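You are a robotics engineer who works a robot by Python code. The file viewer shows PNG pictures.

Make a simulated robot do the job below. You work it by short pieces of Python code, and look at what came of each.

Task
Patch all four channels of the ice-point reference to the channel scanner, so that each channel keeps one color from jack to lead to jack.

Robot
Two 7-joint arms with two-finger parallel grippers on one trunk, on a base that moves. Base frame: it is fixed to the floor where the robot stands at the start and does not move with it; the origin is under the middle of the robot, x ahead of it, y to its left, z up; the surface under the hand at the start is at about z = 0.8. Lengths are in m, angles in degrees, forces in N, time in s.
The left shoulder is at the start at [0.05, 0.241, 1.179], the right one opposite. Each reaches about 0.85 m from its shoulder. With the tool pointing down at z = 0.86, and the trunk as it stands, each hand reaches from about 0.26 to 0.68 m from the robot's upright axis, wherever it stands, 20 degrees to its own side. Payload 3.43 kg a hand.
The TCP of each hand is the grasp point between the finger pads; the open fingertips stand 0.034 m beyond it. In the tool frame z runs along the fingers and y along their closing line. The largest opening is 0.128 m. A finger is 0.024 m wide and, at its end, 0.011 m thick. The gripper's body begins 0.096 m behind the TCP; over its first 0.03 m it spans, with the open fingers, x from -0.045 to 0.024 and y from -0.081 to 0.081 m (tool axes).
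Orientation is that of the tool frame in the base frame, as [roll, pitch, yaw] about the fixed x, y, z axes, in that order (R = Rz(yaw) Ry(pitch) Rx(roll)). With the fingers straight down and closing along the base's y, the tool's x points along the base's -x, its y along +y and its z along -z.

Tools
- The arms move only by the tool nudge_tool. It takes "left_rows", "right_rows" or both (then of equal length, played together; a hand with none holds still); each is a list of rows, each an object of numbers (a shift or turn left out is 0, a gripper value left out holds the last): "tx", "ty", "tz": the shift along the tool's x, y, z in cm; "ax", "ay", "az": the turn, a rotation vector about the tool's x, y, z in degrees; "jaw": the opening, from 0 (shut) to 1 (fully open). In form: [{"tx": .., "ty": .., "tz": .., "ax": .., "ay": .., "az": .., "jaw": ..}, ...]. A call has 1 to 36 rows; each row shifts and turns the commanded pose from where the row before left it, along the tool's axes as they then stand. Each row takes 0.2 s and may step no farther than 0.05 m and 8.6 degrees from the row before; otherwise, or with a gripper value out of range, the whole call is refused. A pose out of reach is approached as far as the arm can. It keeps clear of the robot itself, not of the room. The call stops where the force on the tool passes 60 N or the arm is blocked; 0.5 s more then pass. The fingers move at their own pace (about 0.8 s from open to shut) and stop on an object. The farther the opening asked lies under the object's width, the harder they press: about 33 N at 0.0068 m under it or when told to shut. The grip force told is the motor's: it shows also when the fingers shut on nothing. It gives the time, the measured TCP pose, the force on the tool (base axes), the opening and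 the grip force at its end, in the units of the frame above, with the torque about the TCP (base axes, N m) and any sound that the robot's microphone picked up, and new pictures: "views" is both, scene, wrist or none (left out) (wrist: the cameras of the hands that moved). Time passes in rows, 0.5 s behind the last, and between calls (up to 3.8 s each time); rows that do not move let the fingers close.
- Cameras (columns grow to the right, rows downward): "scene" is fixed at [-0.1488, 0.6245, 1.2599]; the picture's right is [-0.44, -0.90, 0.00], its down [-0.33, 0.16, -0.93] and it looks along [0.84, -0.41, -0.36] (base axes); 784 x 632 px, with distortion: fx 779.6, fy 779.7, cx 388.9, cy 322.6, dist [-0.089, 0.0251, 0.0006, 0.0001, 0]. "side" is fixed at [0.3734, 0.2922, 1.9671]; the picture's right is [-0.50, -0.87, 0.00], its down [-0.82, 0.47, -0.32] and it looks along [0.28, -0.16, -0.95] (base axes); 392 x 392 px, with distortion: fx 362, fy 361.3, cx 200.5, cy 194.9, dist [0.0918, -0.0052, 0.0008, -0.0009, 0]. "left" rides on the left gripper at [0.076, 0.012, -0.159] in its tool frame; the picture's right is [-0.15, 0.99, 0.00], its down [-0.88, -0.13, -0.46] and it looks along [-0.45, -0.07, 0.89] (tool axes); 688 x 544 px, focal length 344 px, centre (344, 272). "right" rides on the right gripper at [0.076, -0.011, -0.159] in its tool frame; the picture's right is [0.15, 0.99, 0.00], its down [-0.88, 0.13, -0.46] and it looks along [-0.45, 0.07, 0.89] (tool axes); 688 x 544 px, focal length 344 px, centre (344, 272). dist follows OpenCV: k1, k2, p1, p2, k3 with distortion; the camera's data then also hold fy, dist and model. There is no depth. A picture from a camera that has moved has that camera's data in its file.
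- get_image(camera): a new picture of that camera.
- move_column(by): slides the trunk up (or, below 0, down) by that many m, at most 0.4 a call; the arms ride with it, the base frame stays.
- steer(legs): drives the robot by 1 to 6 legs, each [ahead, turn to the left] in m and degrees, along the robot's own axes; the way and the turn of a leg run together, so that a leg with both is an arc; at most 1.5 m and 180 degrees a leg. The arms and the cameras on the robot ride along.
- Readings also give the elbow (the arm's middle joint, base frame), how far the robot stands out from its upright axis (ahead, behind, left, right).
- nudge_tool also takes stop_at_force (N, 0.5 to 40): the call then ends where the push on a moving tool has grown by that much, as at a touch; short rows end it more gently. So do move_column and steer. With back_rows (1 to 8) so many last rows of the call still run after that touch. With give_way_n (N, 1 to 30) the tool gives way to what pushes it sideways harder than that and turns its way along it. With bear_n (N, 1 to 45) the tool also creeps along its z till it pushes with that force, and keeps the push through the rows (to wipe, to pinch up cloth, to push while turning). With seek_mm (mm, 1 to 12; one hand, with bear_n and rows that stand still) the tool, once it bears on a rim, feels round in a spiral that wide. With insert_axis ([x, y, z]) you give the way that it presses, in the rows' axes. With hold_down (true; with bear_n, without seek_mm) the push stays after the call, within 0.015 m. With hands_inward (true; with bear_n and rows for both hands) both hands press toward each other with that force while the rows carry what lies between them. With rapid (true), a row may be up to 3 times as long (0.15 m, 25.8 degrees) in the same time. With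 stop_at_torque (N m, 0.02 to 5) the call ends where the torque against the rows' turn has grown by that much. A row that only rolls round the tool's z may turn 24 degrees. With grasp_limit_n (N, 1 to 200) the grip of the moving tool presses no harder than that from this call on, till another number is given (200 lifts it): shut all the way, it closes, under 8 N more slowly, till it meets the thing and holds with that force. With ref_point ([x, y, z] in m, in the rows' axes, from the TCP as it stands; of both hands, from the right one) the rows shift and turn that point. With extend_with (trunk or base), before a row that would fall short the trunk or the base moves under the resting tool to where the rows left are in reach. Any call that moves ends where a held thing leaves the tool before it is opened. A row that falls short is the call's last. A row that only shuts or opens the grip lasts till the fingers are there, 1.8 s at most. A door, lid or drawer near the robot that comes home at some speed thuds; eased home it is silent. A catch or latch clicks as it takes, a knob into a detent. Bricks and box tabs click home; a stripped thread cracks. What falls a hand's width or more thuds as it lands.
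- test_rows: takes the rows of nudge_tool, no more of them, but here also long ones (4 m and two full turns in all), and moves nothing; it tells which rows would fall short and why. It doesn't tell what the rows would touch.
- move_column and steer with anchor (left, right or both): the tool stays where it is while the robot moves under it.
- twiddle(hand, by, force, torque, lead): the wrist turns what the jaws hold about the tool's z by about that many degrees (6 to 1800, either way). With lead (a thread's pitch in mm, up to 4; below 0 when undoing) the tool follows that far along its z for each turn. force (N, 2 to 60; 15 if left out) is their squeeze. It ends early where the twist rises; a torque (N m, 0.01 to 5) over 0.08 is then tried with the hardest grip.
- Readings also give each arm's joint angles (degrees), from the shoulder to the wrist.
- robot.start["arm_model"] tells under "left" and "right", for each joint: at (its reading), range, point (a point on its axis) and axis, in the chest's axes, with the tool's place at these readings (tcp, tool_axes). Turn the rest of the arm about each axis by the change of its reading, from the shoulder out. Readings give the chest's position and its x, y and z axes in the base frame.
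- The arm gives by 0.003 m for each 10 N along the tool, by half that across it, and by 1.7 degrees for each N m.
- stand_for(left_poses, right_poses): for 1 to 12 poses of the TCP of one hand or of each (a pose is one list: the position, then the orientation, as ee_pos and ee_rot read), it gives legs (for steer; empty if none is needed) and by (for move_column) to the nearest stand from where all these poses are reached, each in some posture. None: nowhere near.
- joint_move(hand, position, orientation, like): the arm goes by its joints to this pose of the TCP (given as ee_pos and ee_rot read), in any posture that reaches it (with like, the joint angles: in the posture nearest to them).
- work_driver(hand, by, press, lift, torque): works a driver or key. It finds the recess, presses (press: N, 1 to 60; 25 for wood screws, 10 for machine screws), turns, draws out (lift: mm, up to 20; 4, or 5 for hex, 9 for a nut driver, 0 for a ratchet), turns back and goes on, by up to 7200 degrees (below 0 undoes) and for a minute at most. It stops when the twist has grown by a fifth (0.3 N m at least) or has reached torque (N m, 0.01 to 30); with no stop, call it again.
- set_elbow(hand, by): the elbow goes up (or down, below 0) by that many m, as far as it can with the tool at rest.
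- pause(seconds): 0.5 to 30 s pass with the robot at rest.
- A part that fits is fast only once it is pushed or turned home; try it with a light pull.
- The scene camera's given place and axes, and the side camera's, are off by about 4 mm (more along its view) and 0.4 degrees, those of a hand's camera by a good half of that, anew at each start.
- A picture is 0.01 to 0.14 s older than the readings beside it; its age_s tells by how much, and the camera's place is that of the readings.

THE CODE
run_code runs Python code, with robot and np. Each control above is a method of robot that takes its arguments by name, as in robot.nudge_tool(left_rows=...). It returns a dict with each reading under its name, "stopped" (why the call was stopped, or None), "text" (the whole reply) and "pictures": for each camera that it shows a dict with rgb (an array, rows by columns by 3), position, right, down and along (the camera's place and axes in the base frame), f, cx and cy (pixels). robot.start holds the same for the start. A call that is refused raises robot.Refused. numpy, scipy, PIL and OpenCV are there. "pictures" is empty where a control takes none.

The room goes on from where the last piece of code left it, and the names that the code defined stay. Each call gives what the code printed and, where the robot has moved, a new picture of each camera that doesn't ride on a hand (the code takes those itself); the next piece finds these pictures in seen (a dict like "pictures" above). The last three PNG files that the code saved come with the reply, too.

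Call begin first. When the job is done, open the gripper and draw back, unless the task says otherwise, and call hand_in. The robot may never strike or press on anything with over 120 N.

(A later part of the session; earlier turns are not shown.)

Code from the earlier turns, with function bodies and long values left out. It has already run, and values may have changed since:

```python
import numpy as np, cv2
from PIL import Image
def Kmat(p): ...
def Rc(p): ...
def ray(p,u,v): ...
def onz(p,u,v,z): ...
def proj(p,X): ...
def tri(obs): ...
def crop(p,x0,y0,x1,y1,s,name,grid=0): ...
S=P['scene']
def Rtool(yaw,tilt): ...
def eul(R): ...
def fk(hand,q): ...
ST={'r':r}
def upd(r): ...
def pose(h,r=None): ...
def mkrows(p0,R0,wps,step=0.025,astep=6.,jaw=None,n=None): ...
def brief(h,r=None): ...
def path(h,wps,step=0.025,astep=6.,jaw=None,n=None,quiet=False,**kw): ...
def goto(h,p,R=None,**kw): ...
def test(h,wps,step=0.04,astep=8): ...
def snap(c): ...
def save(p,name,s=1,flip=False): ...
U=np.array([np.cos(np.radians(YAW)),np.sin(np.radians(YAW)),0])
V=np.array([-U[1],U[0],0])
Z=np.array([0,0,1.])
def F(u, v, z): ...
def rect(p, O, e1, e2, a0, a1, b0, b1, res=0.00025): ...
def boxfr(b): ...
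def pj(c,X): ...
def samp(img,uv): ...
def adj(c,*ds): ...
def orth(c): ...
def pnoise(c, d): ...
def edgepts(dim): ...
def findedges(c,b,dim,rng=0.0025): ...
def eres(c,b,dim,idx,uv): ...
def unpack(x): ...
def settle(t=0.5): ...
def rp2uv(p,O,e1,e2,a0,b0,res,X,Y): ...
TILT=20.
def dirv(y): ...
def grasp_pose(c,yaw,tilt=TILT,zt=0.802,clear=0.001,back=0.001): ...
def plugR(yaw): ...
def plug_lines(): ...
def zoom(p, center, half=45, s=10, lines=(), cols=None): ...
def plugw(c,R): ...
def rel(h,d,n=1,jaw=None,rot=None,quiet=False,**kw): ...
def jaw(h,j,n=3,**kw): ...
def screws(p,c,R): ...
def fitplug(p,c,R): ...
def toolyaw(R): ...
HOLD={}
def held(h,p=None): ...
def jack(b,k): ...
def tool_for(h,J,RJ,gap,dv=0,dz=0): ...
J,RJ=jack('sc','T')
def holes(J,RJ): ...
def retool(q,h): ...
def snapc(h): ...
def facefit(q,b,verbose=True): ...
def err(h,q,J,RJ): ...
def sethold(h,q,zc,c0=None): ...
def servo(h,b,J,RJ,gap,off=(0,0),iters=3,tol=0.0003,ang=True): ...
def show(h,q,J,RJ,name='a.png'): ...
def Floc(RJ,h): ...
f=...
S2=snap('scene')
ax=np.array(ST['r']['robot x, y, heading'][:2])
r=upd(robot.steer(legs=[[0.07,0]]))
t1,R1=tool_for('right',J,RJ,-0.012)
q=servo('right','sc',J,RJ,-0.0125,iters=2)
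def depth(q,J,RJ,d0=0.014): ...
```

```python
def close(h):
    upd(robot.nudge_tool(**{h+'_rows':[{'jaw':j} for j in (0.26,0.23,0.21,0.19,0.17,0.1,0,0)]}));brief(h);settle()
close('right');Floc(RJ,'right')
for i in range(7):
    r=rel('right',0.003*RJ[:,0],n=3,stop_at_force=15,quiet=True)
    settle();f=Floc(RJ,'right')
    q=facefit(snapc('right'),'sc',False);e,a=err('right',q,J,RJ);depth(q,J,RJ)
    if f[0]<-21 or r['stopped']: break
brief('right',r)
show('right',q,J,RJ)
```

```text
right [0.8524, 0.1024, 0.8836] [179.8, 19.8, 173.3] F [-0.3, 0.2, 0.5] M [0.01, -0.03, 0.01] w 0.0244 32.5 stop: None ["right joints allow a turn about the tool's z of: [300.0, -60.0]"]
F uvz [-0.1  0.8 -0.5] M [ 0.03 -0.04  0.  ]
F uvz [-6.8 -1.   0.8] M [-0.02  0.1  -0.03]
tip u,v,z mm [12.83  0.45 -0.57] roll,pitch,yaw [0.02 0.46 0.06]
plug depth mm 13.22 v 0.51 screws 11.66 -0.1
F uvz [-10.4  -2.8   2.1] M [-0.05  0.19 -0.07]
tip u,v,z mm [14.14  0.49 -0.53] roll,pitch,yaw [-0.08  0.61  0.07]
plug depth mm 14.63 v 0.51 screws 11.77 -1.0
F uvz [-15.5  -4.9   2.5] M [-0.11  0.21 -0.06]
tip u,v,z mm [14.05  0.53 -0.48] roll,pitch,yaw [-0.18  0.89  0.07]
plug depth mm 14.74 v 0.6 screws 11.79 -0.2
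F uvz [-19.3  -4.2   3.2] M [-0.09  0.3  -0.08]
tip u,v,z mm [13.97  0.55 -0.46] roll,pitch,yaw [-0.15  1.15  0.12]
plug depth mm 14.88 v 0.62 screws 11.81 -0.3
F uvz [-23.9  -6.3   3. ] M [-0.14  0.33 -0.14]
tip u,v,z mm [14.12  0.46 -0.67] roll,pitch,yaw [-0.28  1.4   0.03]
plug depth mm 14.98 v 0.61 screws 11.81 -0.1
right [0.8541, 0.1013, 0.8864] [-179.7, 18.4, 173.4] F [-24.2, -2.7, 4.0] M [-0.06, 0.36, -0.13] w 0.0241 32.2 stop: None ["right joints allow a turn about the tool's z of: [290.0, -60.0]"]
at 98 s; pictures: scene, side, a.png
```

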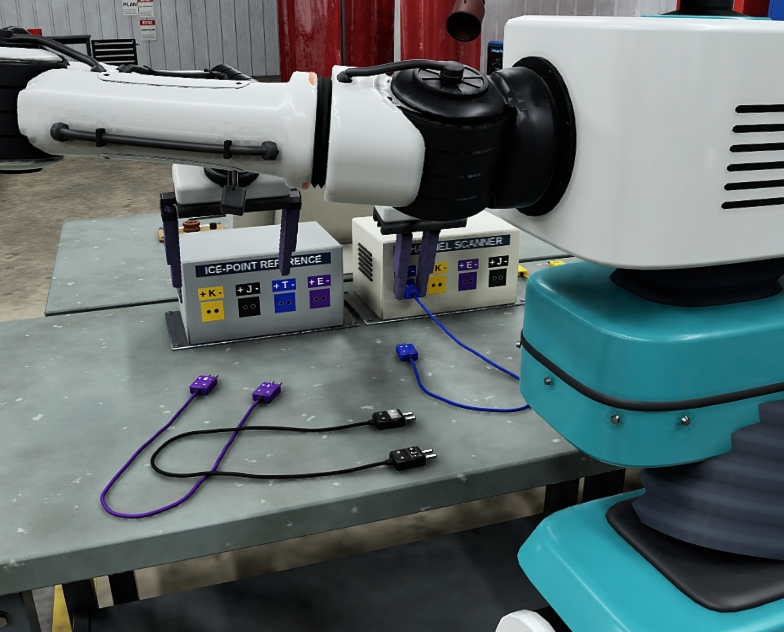

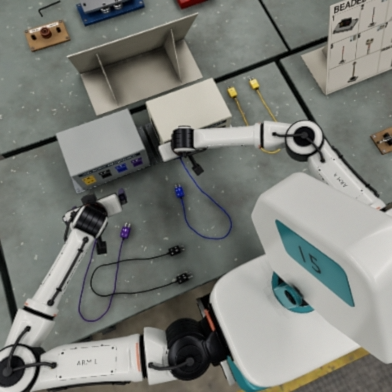

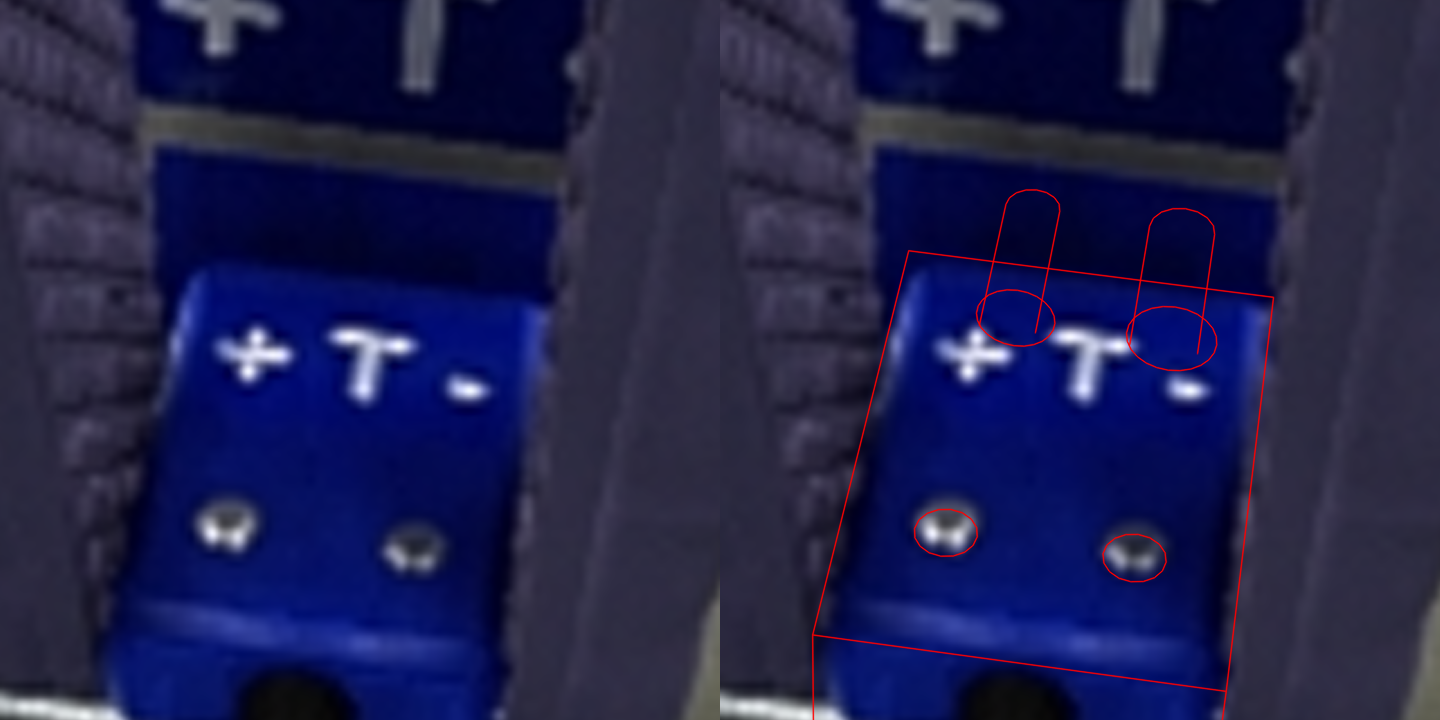

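```python
def ease(h,RJ):
    for i in range(8):
        f=RJ.T@np.array(ST['r'][h+'_ft_force'])
        if f[0]>-3: break
        d=min(0.005,(-f[0]-1.5)*0.0004)
        rel(h,-d*RJ[:,0],n=3,quiet=True);settle()
    Floc(RJ,h)
def release(h,b,J,RJ,up=0.04):
    ease(h,RJ)
    jaw(h,0.265,n=4)
    q=facefit(snapc(h),b,False);depth(q,J,RJ)
    rel(h,up*Z-0.008*U,n=5,stop_at_force=8)
    settle();q=facefit(snapc(h),b,False);depth(q,J,RJ);return q
q=release('right','sc',J,RJ)
Image.fromarray(zoom(q,J-0.015*U,45,9)).save('a.png')
rel('right',0.04*Z-0.06*U-0.14*V,n=8)
```

```text
F uvz [-0.5  0.1  0. ] M [ 0.04 -0.01 -0.02]
right [0.8541, 0.1007, 0.883] [179.8, 19.8, 173.3] F [0.2, -0.4, 0.6] M [0.03, 0.01, 0.04] w 0.0341 0.0 stop: None ["right joints allow a turn about the tool's z of: [300.0, -60.0]"]
plug depth mm 14.22 v 0.31 screws 11.7 -0.6
right [0.846, 0.1009, 0.9251] [179.8, 19.8, 173.3] F [-0.1, -0.8, 0.9] M [0.01, 0.01, -0.03] w 0.0341 0.1 stop: None ["right joints allow a turn about the tool's z of: [280.0, -60.0]"]
plug depth mm 14.29 v 0.33 screws 12.05 -0.4
right [0.7693, -0.0298, 0.9651] [179.8, 19.8, 173.3] F [0.3, -0.5, -0.3] M [-0.01, 0.0, -0.02] w 0.0341 0.0 stop: None ["right joints allow a turn about the tool's z of: [280.0, -70.0]"]
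at 109 s; pictures: scene, side, a.png
```

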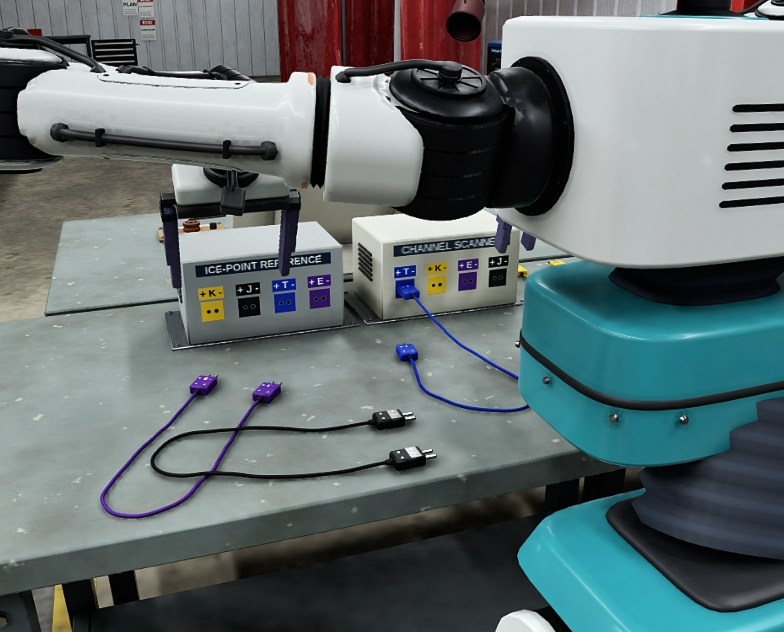

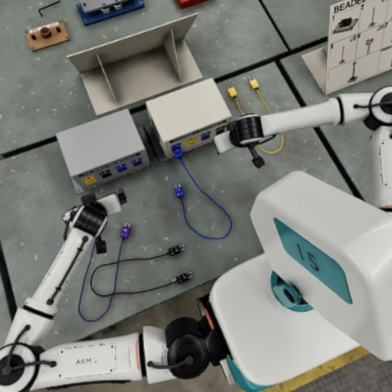

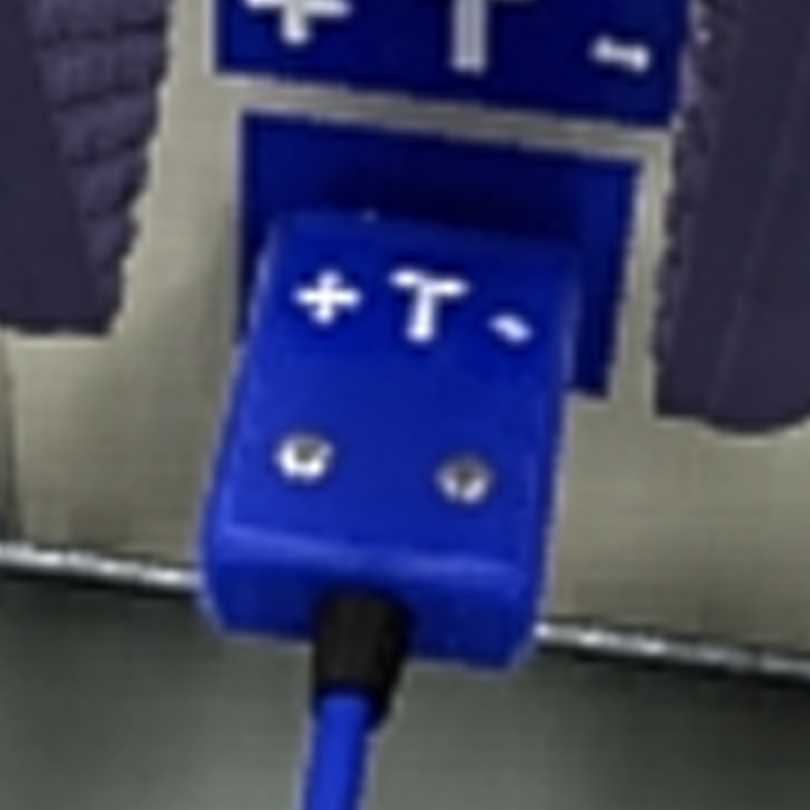

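```python
ZC={'left':0.8060,'right':0.8075}
def locate(q,c,yaw,rng=0.008,dy=14):
    c=np.array(c,float);best=None;res=0.0002
    for a in np.arange(-dy,dy+0.1,1.):
        R=plugR(yaw+a);O=c+0.0066*Z
        im=rect(q,O,-R[:,1],-R[:,0],-0.018-rng,0.018+rng,-0.02-rng,0.014+rng,res).astype(np.float32)
        if a==-dy: col=np.median(im[im.shape[0]//2-15:im.shape[0]//2+25,im.shape[1]//2-25:im.shape[1]//2+25].reshape(-1,3),0)
        nrm=lambda x:(x+12)/np.linalg.norm(x+12,axis=-1,keepdims=True)
        d=np.linalg.norm(nrm(im)-nrm(col),axis=-1) if col.max()-col.min()>40 else np.abs(im.mean(2)-col.mean())/255
        d=np.clip(d/np.percentile(d,75),0,1).astype(np.float32)
        Y,X=np.mgrid[-0.02:0.014:res,-0.018:0.018:res]
        t=np.where((abs(X)<0.0127)&(Y>-0.0170),0,1.)
        for s in(-1,1): t[np.hypot(X-s*0.006,Y-0.008)<0.0019]=1
        m=cv2.matchTemplate(d,t.astype(np.float32),cv2.TM_CCOEFF_NORMED);_,mx,_,loc=cv2.minMaxLoc(m)
        if best is None or mx>best[0]: best=(mx,c-R[:,1]*(loc[0]*res-rng)-R[:,0]*(loc[1]*res-rng),yaw+a)
    c1,sp,d=fitplug(q,best[1],plugR(best[2]))
    print('match',round(best[0],2),best[1],best[2],'-> screws',c1,round(sp*1000,2),round(d,1))
    return c1,best[2]
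def look(h,c,yaw,tilt=TILT,up=0.035,name='a.png',move=True,jw=0.4):
    c=np.array([c[0],c[1],ZC[h]])
    if move:
        g,Rg=grasp_pose(c,yaw,tilt);goto(h,g+up*Z,Rg,jaw=jw,step=0.02);settle()
    q=snapc(h);c,yaw=locate(q,c,yaw)
    Image.fromarray(zoom(q,c,55,8,plugw(c,plugR(yaw)))).save(name)
    return c,yaw,q
c=np.array([0.759,0.155,0.806]);yw=-14
g,Rg=grasp_pose(c,yw)
J,RJ=jack('ref','T');HOLD['left']=HOLD['right']
test('left',[(g+0.1*Z,Rg),(g,Rg),(g+0.06*Z,Rg),tool_for('left',J,RJ,0.02),tool_for('left',J,RJ,-0.035)])
goto('left',g+0.1*Z,Rg,jaw=0.4)
c,yw,q=look('left',c,yw)
```

```text
19 every row is in reach
left [0.748, 0.1577, 0.9383] [180.0, 20.2, 166.1] F [0.9, 0.2, 1.1] M [0.03, -0.01, -0.03] w 0.0514 0.2 stop: None ["left joints allow a turn about the tool's z of: [250.0, -100.0]"]
left [0.7466, 0.1584, 0.8749] [179.9, 20.2, 166.2] F [0.3, -0.6, -0.1] M [-0.03, 0.01, 0.01] w 0.0514 0.1 stop: None ["left joints allow a turn about the tool's z of: [260.0, -100.0]"]
match 0.89 [0.7585 0.158  0.806 ] -14.0 -> screws [0.7591 0.1576 0.806 ] 11.71 0.8
at 113 s; pictures: scene, side, a.png
```

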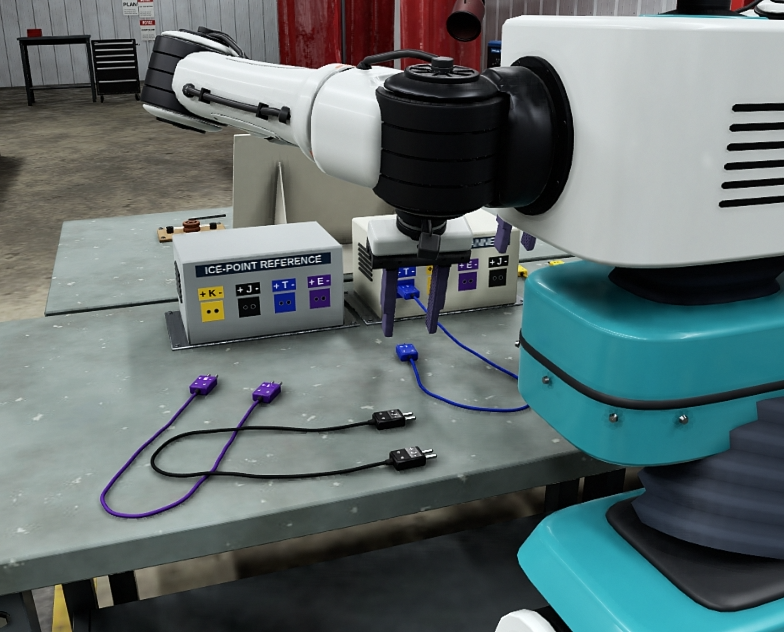

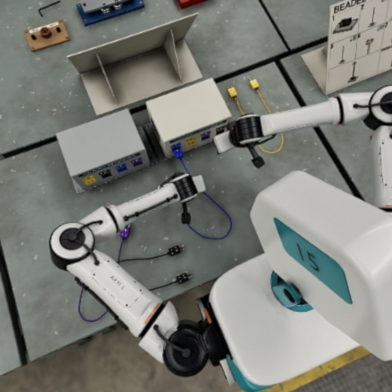

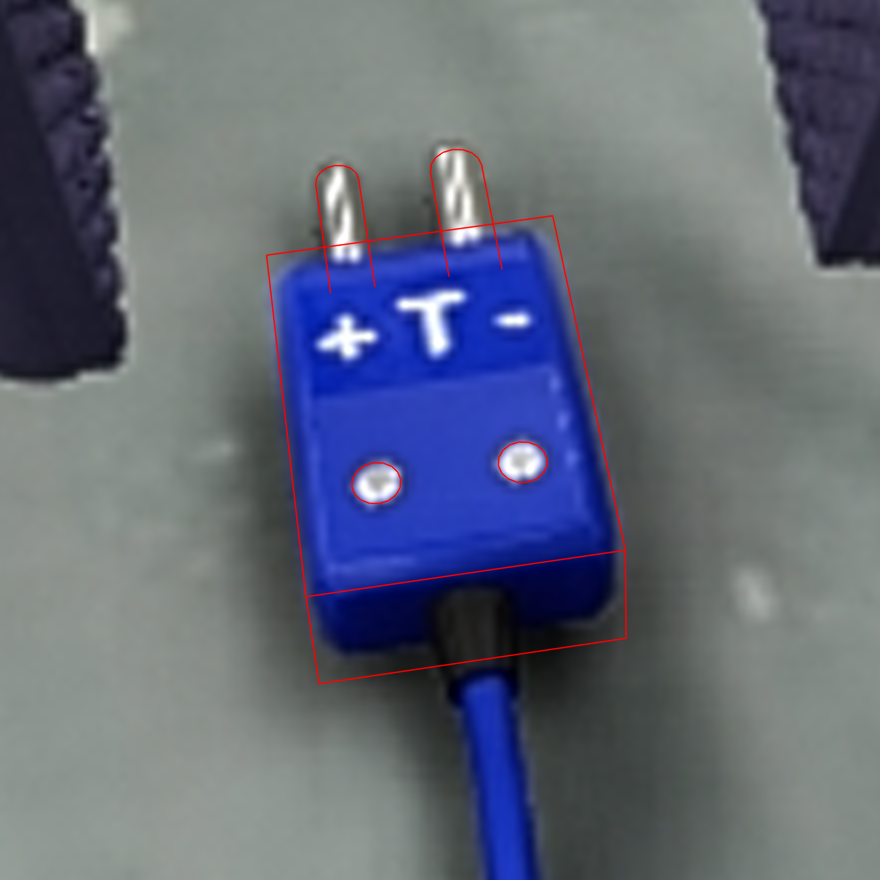

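```python
def grasp(h,c,yaw,tilt=TILT,jw=0.34):
    g,Rg=grasp_pose(c,yaw,tilt)
    goto(h,g+0.02*Z,Rg,jaw=jw,step=0.01,quiet=True);settle()
    q=snapc(h);c,yaw=locate(q,c,yaw,rng=0.004,dy=4)
    g,Rg=grasp_pose(c,yaw,tilt)
    rows=mkrows(q['tp'],q['tR'],[(g+0.004*Z,Rg)],step=0.005)
    r=upd(robot.nudge_tool(**{h+'_rows':rows},stop_at_force=5));brief(h)
    if r['stopped']: return None
    r=rel(h,-0.012*Z,n=12,stop_at_force=3);settle()
    print('touch: cam tcp',snapc(h)['tp'])
    if pose(h)[0][2]>g[2]+0.003: print('too high');return None
    upd(robot.nudge_tool(**{h+'_rows':[{'jaw':0.3}]}))
    close(h);brief(h)
    return snapc(h)
ZC['left']=0.8048
c[2]=ZC['left']
pg=grasp('left',c,yw)
for zc in(0.8035,0.8048,0.806):
    sethold('left',pg,zc);print(zc-pg['tp'][2])
sethold('left',pg,0.8048)
Image.fromarray(zoom(pg,held('left',pg)[0],45,9,plugw(*held('left',pg)))).save('a.png')
```

```text
match 0.9 [0.7589 0.1595 0.8048] -13.0 -> screws [0.7594 0.1592 0.8048] 11.87 -0.0
left [0.7479, 0.1615, 0.8438] [179.9, 20.0, 166.6] F [0.1, -0.7, 0.4] M [-0.02, 0.03, -0.03] w 0.0435 0.0 stop: None ["left joints allow a turn about the tool's z of: [270.0, -160.0]"]
left [0.7486, 0.1614, 0.8361] [179.8, 20.2, 166.6] F [-0.6, 0.1, 0.3] M [0.0, -0.02, 0.01] w 0.0435 0.2 stop: stopped in row 11 (left hand): the force on the tool changed by as much as was asked; the commanded pose now lies on the row's line, as far along as the tool got ["left joints allow a turn about the tool's z of: [270.0, -160.0]", "stopped in row 11 (left hand): the force on the tool changed by as much as was asked; the commanded pose now lies on the row's line, as far along as the tool got"]
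touch: cam tcp [0.7483 0.1615 0.8366]
left [0.7471, 0.1621, 0.8362] [-179.6, 20.0, 166.8] F [0.7, 0.4, 0.2] M [0.04, -0.01, 0.0] w 0.0244 32.9 stop: None ["left joints allow a turn about the tool's z of: [270.0, -160.0]"]
left [0.7471, 0.1621, 0.8362] [-179.6, 20.0, 166.8] F [-0.5, 0.8, -0.2] M [-0.01, 0.02, 0.03] w 0.0244 32.6 stop: None []
hold [-2.1   1.11 34.99] screws 11.66 1.8
-0.03215749841361215
hold [-1.47  1.21 33.37] screws 11.56 1.81
-0.030857498413612183
hold [-0.89  1.31 31.88] screws 11.47 1.82
-0.029657498413612093
hold [-1.47  1.21 33.37] screws 11.56 1.81
at 123 s; pictures: scene, side, a.png
```

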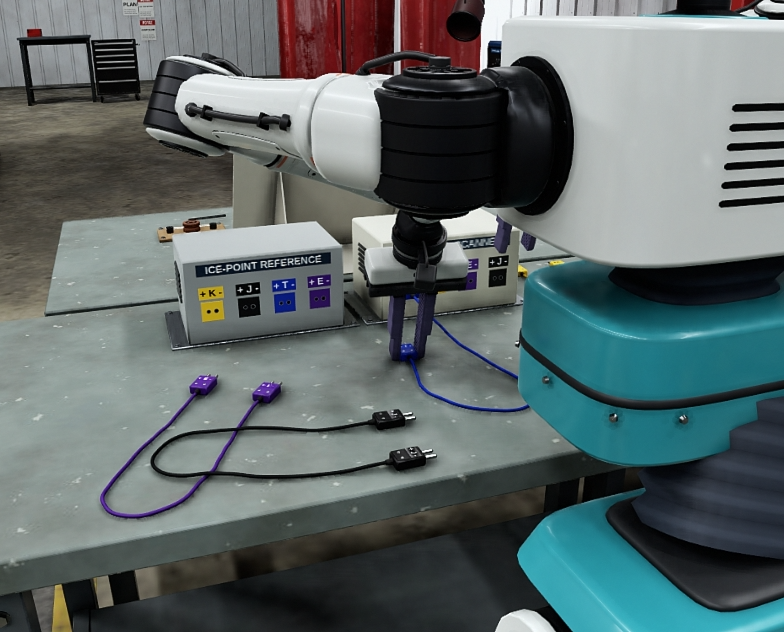

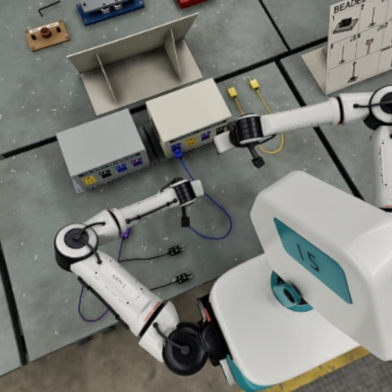

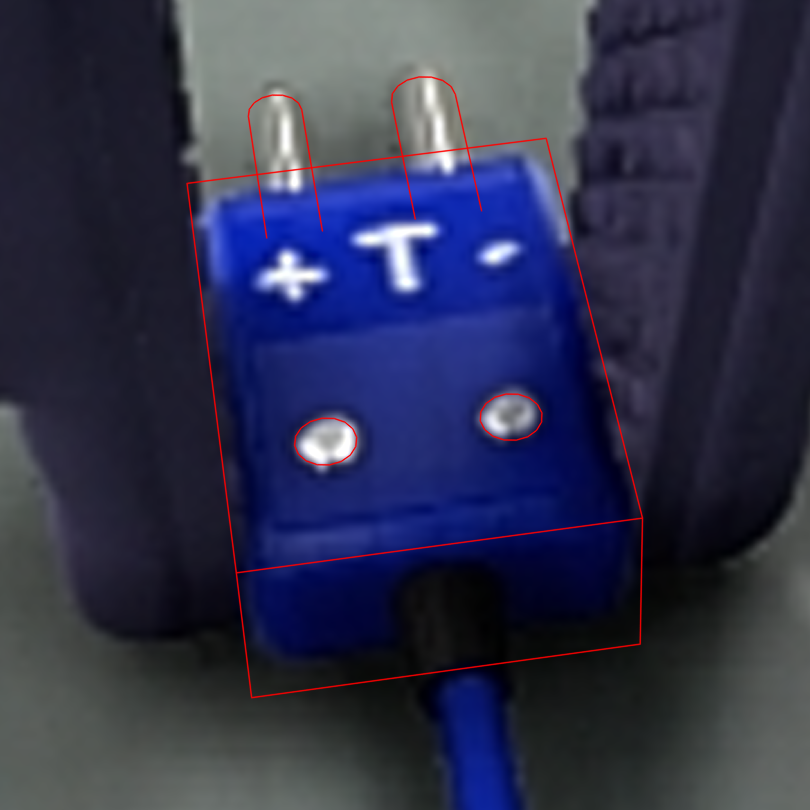

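```python
J,RJ=jack('ref','T')
t1,R1=tool_for('left',J,RJ,0.012)
p0,R0=pose('left')
path('left',[(p0+0.06*Z,R0),(t1-0.03*U+0.015*Z,R1),(t1,R1)],step=0.012);settle()
q=servo('left','ref',J,RJ,0.003);show('left',q,J,RJ);brief('left')
```

```text
left [0.8529, 0.2939, 0.8833] [-179.5, 19.9, 173.4] F [0.8, 0.6, 0.0] M [0.03, 0.0, 0.01] w 0.0244 32.7 stop: None ["left joints allow a turn about the tool's z of: [230.0, -120.0]"]
fit [0.9  0.73 1.47] [-0.01  0.02 -0.15] inl 93 / 101
tip u,v,z mm [-10.7   -0.24   0.06] roll,pitch,yaw [-0.12  0.09 -0.13]
fit [ 0.05 -0.01 -0.25] [-0.05  0.02 -0.04] inl 92 / 104
tip u,v,z mm [-3.12 -0.75 -0.2 ] roll,pitch,yaw [-0.04  0.09 -0.03]
fit [0.1  1.04 0.4 ] [-0.    0.03 -0.07] inl 91 / 102
tip u,v,z mm [-2.78  0.38 -0.29] roll,pitch,yaw [-0.07  0.09 -0.05]
fit [ 0.37 -0.77 -0.36] [-0.04  0.02 -0.17] inl 91 / 104
tip u,v,z mm [-2.68  0.39  0.67] roll,pitch,yaw [-0.01  0.04  0.01]
left [0.8612, 0.294, 0.8837] [-179.5, 19.9, 173.4] F [0.3, 0.1, -0.6] M [0.0, -0.01, -0.01] w 0.0244 32.4 stop: None []
at 131 s; pictures: scene, side, a.png
```

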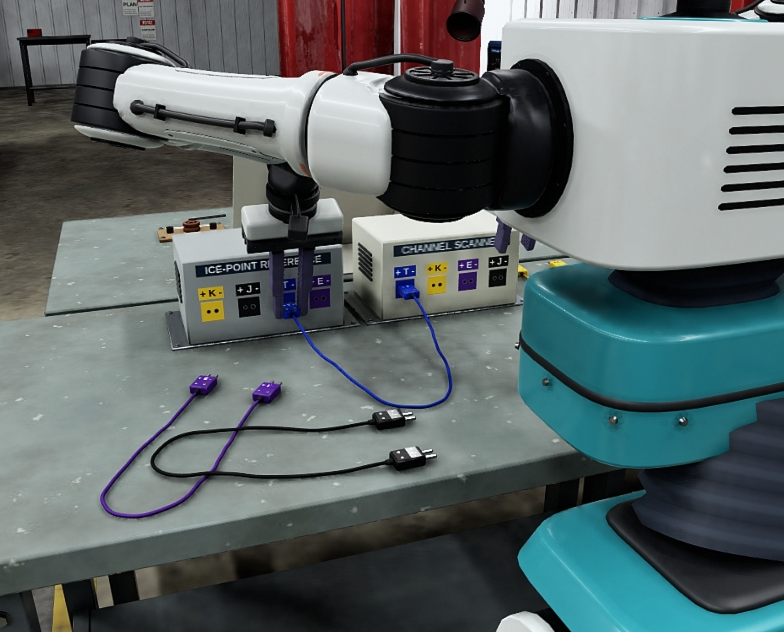

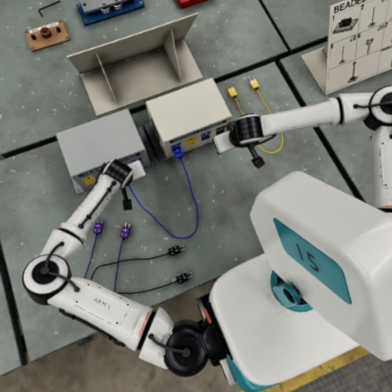

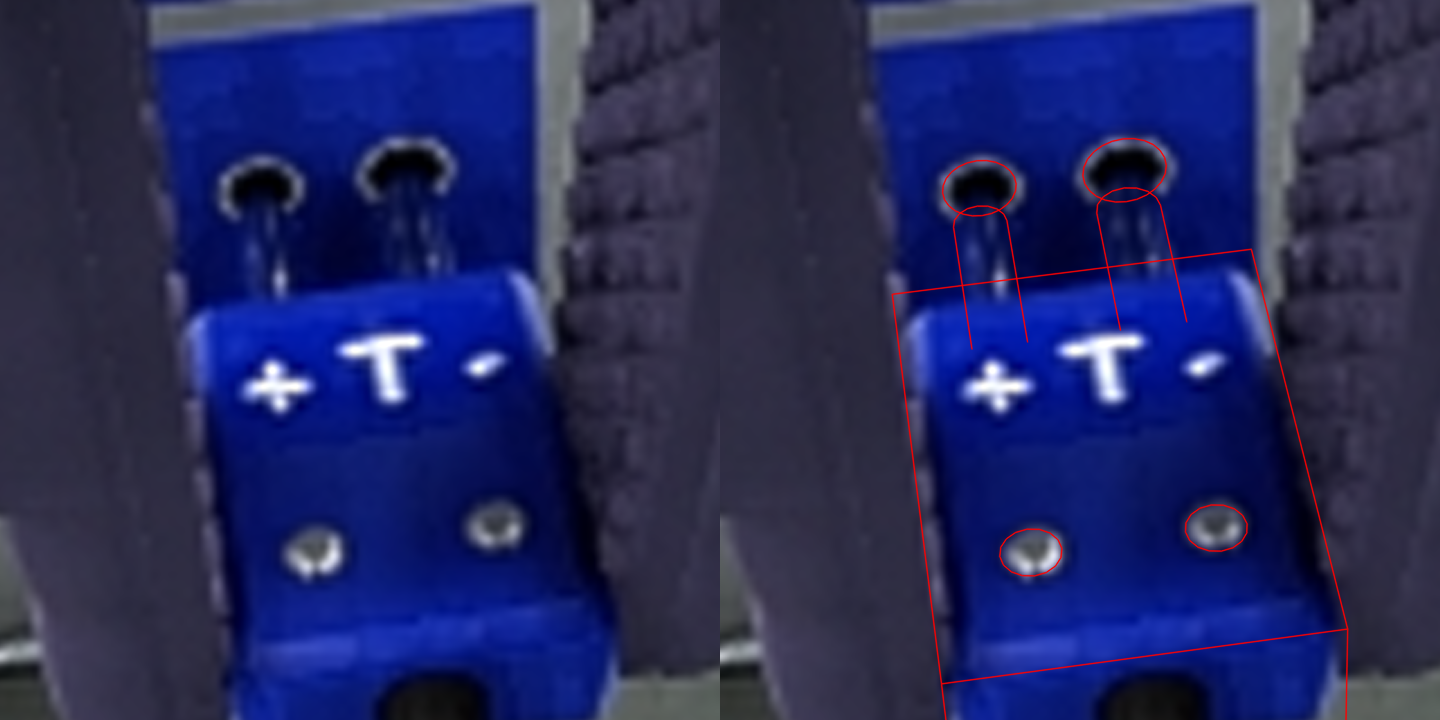

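```python
def feed(h,b,J,RJ,d=0.009,corr=(0,0)):
    r=rel(h,d*RJ[:,0]+corr[0]*RJ[:,1]+corr[1]*Z,n=int(round(d*1000)),stop_at_force=6)
    settle();f=Floc(RJ,h)
    q=facefit(snapc(h),b);e,a=err(h,q,J,RJ);show(h,q,J,RJ);return q,e,f
q,e,f=feed('left','ref',J,RJ,corr=(-0.0004,-0.0005))
```

```text
left [0.8664, 0.2925, 0.8851] [-179.5, 20.1, 173.4] F [-1.0, 1.1, 2.4] M [0.01, -0.14, 0.03] w 0.024 32.6 stop: stopped in row 9 (left hand): the force on the tool changed by as much as was asked; the commanded pose now lies on the row's line, as far along as the tool got ["left joints allow a turn about the tool's z of: [220.0, -120.0]", "stopped in row 9 (left hand): the force on the tool changed by as much as was asked; the commanded pose now lies on the row's line, as far along as the tool got"]
F uvz [0.2 0.7 2.2] M [ 0.02 -0.1   0.  ]
fit [-0.28  0.05  0.4 ] [-0.   -0.01 -0.06] inl 96 / 107
tip u,v,z mm [3.97 0.1  1.57] roll,pitch,yaw [ 0.02 -0.13 -0.03]
at 134 s; pictures: scene, side, a.png
```

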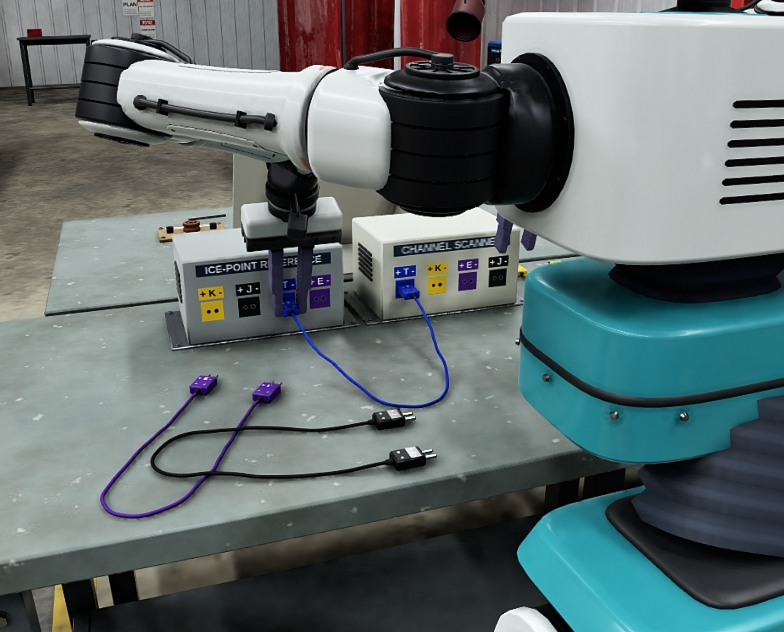

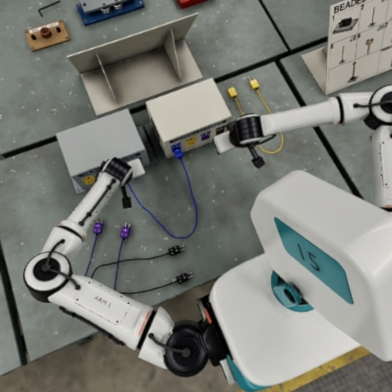

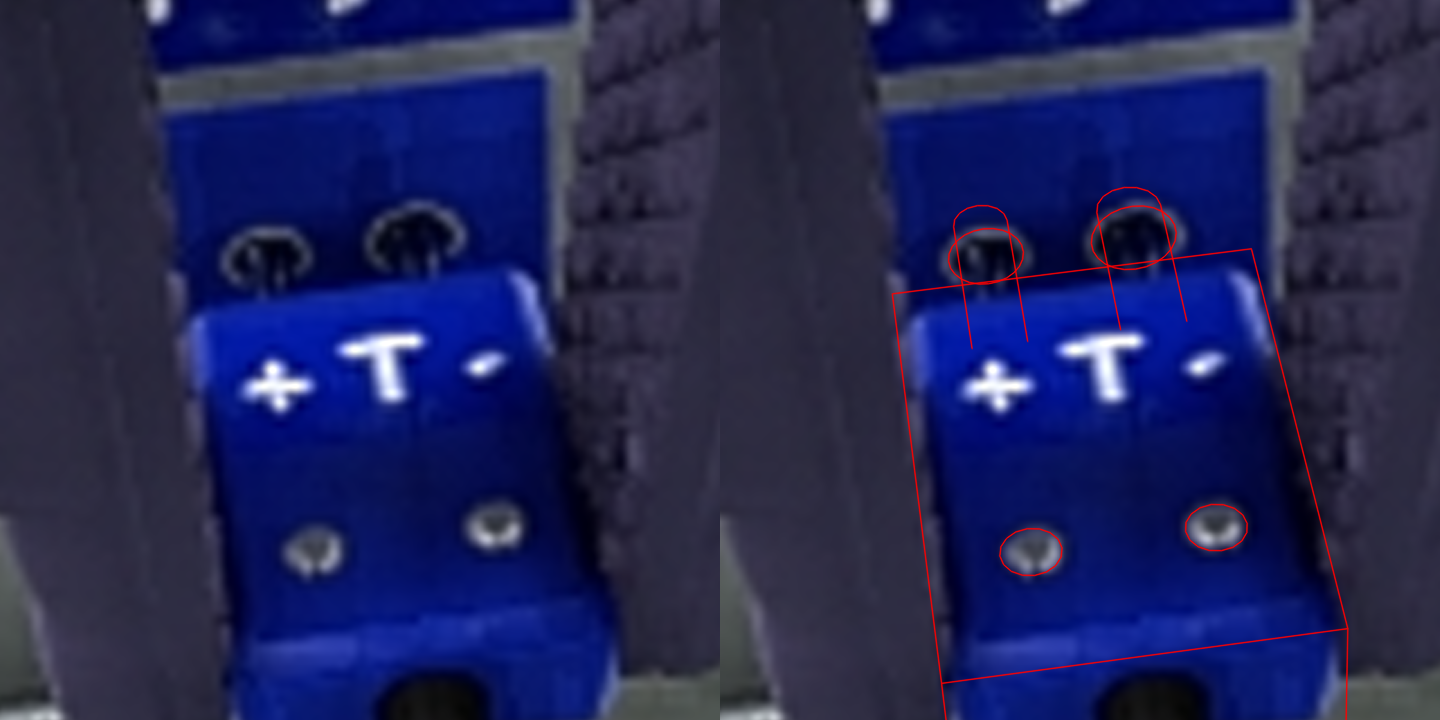

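```python
DZ={'left':-0.0324,'right':-0.0285}
sethold('left',pg,pg['tp'][2]+DZ['left'])
def home(h,b,J,RJ,fmax=19):
    f=RJ.T@np.array(ST['r'][h+'_ft_force']);last=-1;flat=0
    for i in range(14):
        side=np.clip(f[1:]*0.00015,-0.0006,0.0006)*(np.abs(f[1:])>1.5)
        r=rel(h,0.003*RJ[:,0]+RJ[:,1:]@side,n=3,stop_at_force=15,quiet=True)
        settle();f=RJ.T@np.array(ST['r'][h+'_ft_force'])
        q=facefit(snapc(h),b,False);c,R=held(h,q);e=RJ.T@(c+0.0325*R[:,0]-J)
        print('tip',(e*1000).round(2),'F',f.round(1),'pitch',round(np.degrees(np.arcsin(-R[2,0])),2))
        if f[0]<-fmax or r['stopped']: break
    brief(h,r);depth(q,J,RJ);show(h,q,J,RJ);return q,e,f
rel('left',0.0008*Z+0.001*U);settle();Floc(RJ,'left')
q,e,f=home('left','ref',J,RJ)
```

```text
hold [-2.21  1.09 35.29] screws 11.68 1.8
left [0.8664, 0.2925, 0.8851] [-179.5, 20.1, 173.4] F [0.1, 0.1, 1.8] M [0.04, -0.12, 0.01] w 0.024 32.0 stop: None ["left joints allow a turn about the tool's z of: [220.0, -120.0]"]
F uvz [-0.2  0.1  1.9] M [ 0.01 -0.11  0.02]
tip [7.12 0.01 0.02] F [-2.7  0.1  2.8] pitch 0.09
tip [8.54 0.07 0.05] F [-6.5 -0.1  1.7] pitch 0.57
tip [9.55 0.11 0.05] F [-10.   -0.2   3.9] pitch 0.74
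tip [12.85  0.11  0.04] F [-9.2 -0.3  2.8] pitch 0.74
tip [14.24  0.12 -0.04] F [-11.7   0.5   2.6] pitch 1.1
tip [14.27  0.12 -0.05] F [-17.7   1.4   3.7] pitch 1.27
tip [14.29  0.16 -0.16] F [-24.3   1.2   4.4] pitch 1.71
left [0.8784, 0.2913, 0.8853] [-179.8, 18.4, 173.3] F [-24.3, 3.9, 3.3] M [0.11, 0.34, -0.04] w 0.024 32.1 stop: None ["left joints allow a turn about the tool's z of: [220.0, -120.0]"]
plug depth mm 15.11 v 0.02 screws 11.88 1.0
at 144 s; pictures: scene, side, a.png
```

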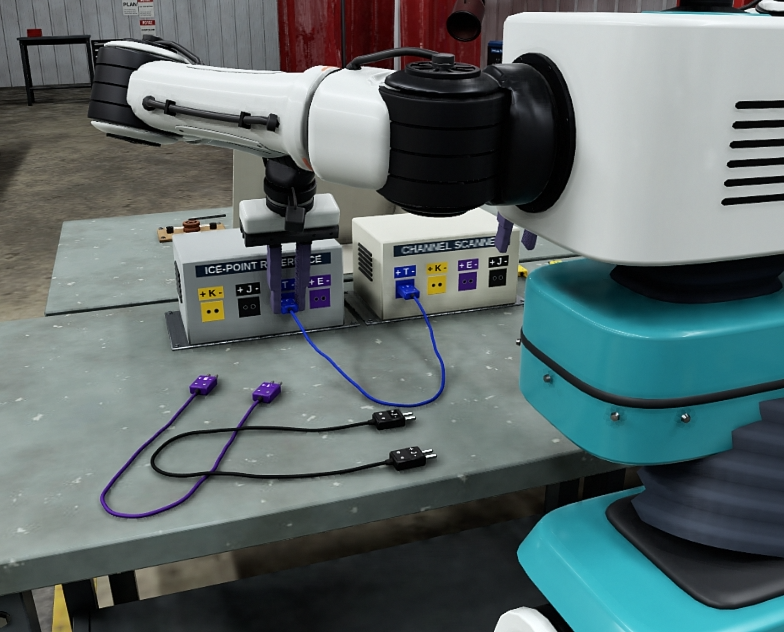

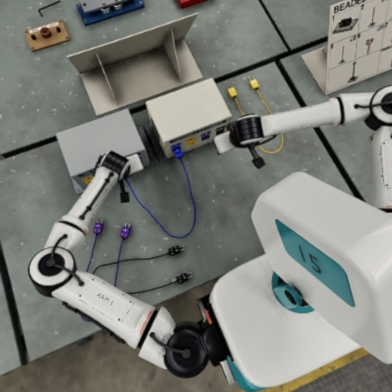

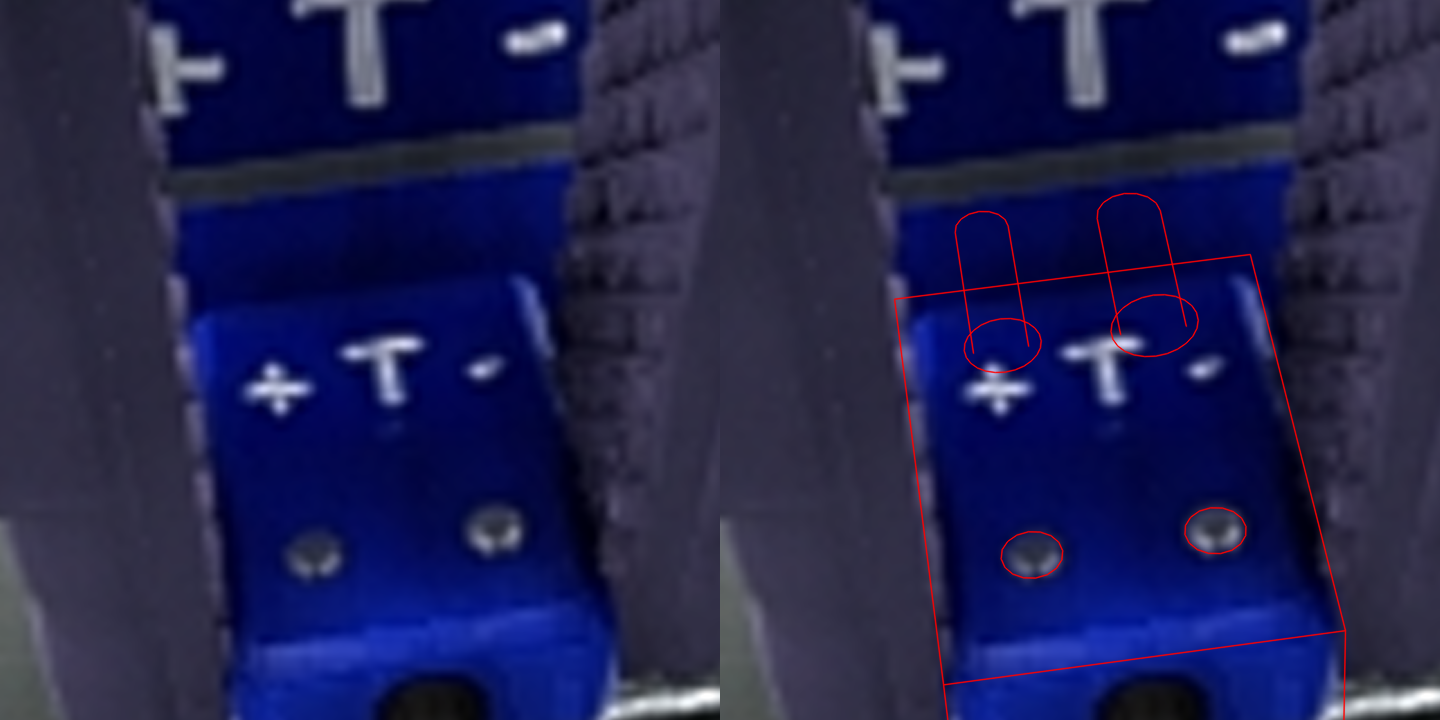

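```python
q=release('left','ref',J,RJ)
rel('left',0.03*Z-0.08*U,n=6)
S2=snap('scene')
for k,(a,b) in {'k1':((372,421),(411,416)),'k2':((390,461),(432,454)),'p1':((196,393),(212,377)),'p2':((258,402),(276,384))}.items():
    A=onz(S,*a,0.808);B_=onz(S,*b,0.808);print(k,A,B_,np.degrees(np.arctan2(B_[1]-A[1],B_[0]-A[0])))
for c in([0.594,0.263],[0.505,0.283]):
    g,Rg=grasp_pose(c,-100)
    test('left',[(g+0.1*Z,Rg),(g,Rg)])
```

```text
F uvz [-3.   1.3 -2.4] M [0.08 0.15 0.  ]
left [0.8785, 0.2912, 0.8862] [-179.4, 19.8, 173.5] F [0.2, -0.2, 0.2] M [0.0, 0.01, -0.03] w 0.0341 0.1 stop: None ["left joints allow a turn about the tool's z of: [220.0, -120.0]"]
plug depth mm 14.38 v 0.17 screws 11.82 1.2
left [0.869, 0.2922, 0.9257] [-179.4, 19.8, 173.4] F [0.7, 0.2, -0.2] M [0.02, 0.0, -0.02] w 0.0341 0.1 stop: None ["left joints allow a turn about the tool's z of: [220.0, -120.0]"]
plug depth mm 14.27 v 0.13 screws 12.16 -0.1
left [0.7891, 0.3007, 0.9563] [-179.4, 20.0, 173.5] F [0.2, 0.0, -0.2] M [0.01, 0.01, -0.02] w 0.0341 0.2 stop: None ["left joints allow a turn about the tool's z of: [230.0, -110.0]"]
k1 [0.6056 0.2783 0.808 ] [0.5962 0.2303 0.808 ] -101.05576121112105
k2 [0.5142 0.299  0.808 ] [0.5068 0.2505 0.808 ] -98.60750353407578
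p1 [0.7734 0.4526 0.808 ] [0.8123 0.4216 0.808 ] -38.53022716319233
p2 [0.7138 0.3872 0.808 ] [0.7537 0.35   0.808 ] -42.97192660485712
15 every row is in reach
15 left hand would fall short: row 9, 10, 11, 12 (row 9: joint 4 at its end (1 is at the shoulder); short by 0.014 m and 4.0 degrees; the last pose is in reach with the trunk moved by 0.05 m; with extend_with the robot looks for a place from which the rows are in reach)
at 155 s; pictures: scene, side
```

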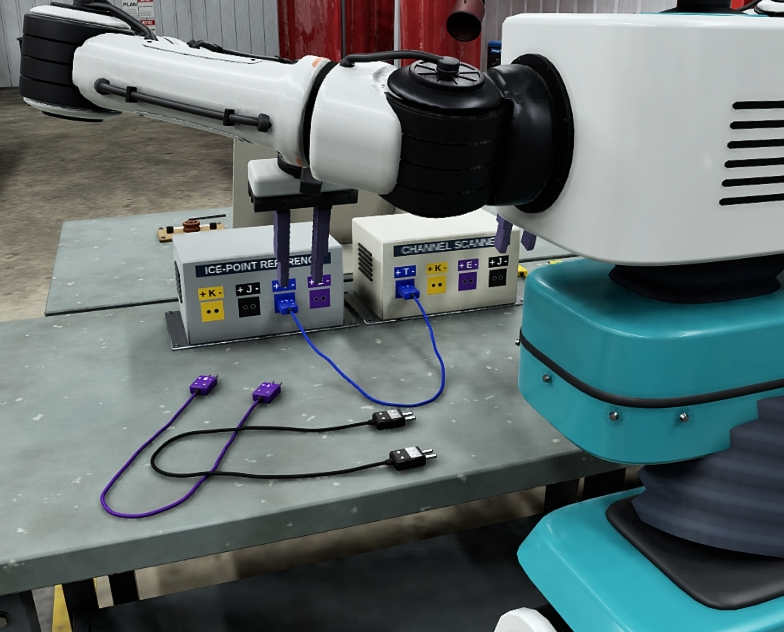

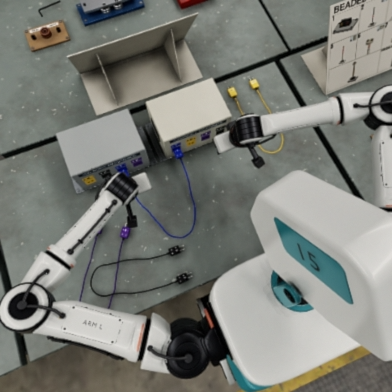

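```python
c=np.array([0.600,0.260,0.805]);yw=-101
g,Rg=grasp_pose(c,yw)
goto('left',g+0.09*Z,Rg,jaw=0.4,astep=5)
c,yw,q=look('left',c,yw)
save(q,'b.png',1.5,True)
```

```text
left [0.6033, 0.2736, 0.9284] [179.9, 19.7, 78.9] F [-0.2, 0.6, -0.2] M [0.02, 0.01, 0.01] w 0.0511 0.0 stop: None ["left joints allow a turn about the tool's z of: [130.0, -210.0]"]
left [0.6014, 0.2728, 0.8736] [-179.8, 20.2, 79.0] F [-1.3, 0.3, 0.6] M [-0.02, 0.0, -0.01] w 0.0511 0.1 stop: None ["left joints allow a turn about the tool's z of: [130.0, -200.0]"]
match 0.3 [0.6084 0.2524 0.8048] -87.0 -> screws [0.6085 0.2529 0.8048] 17.75 6.0
at 160 s; pictures: scene, side, a.png, b.png
```

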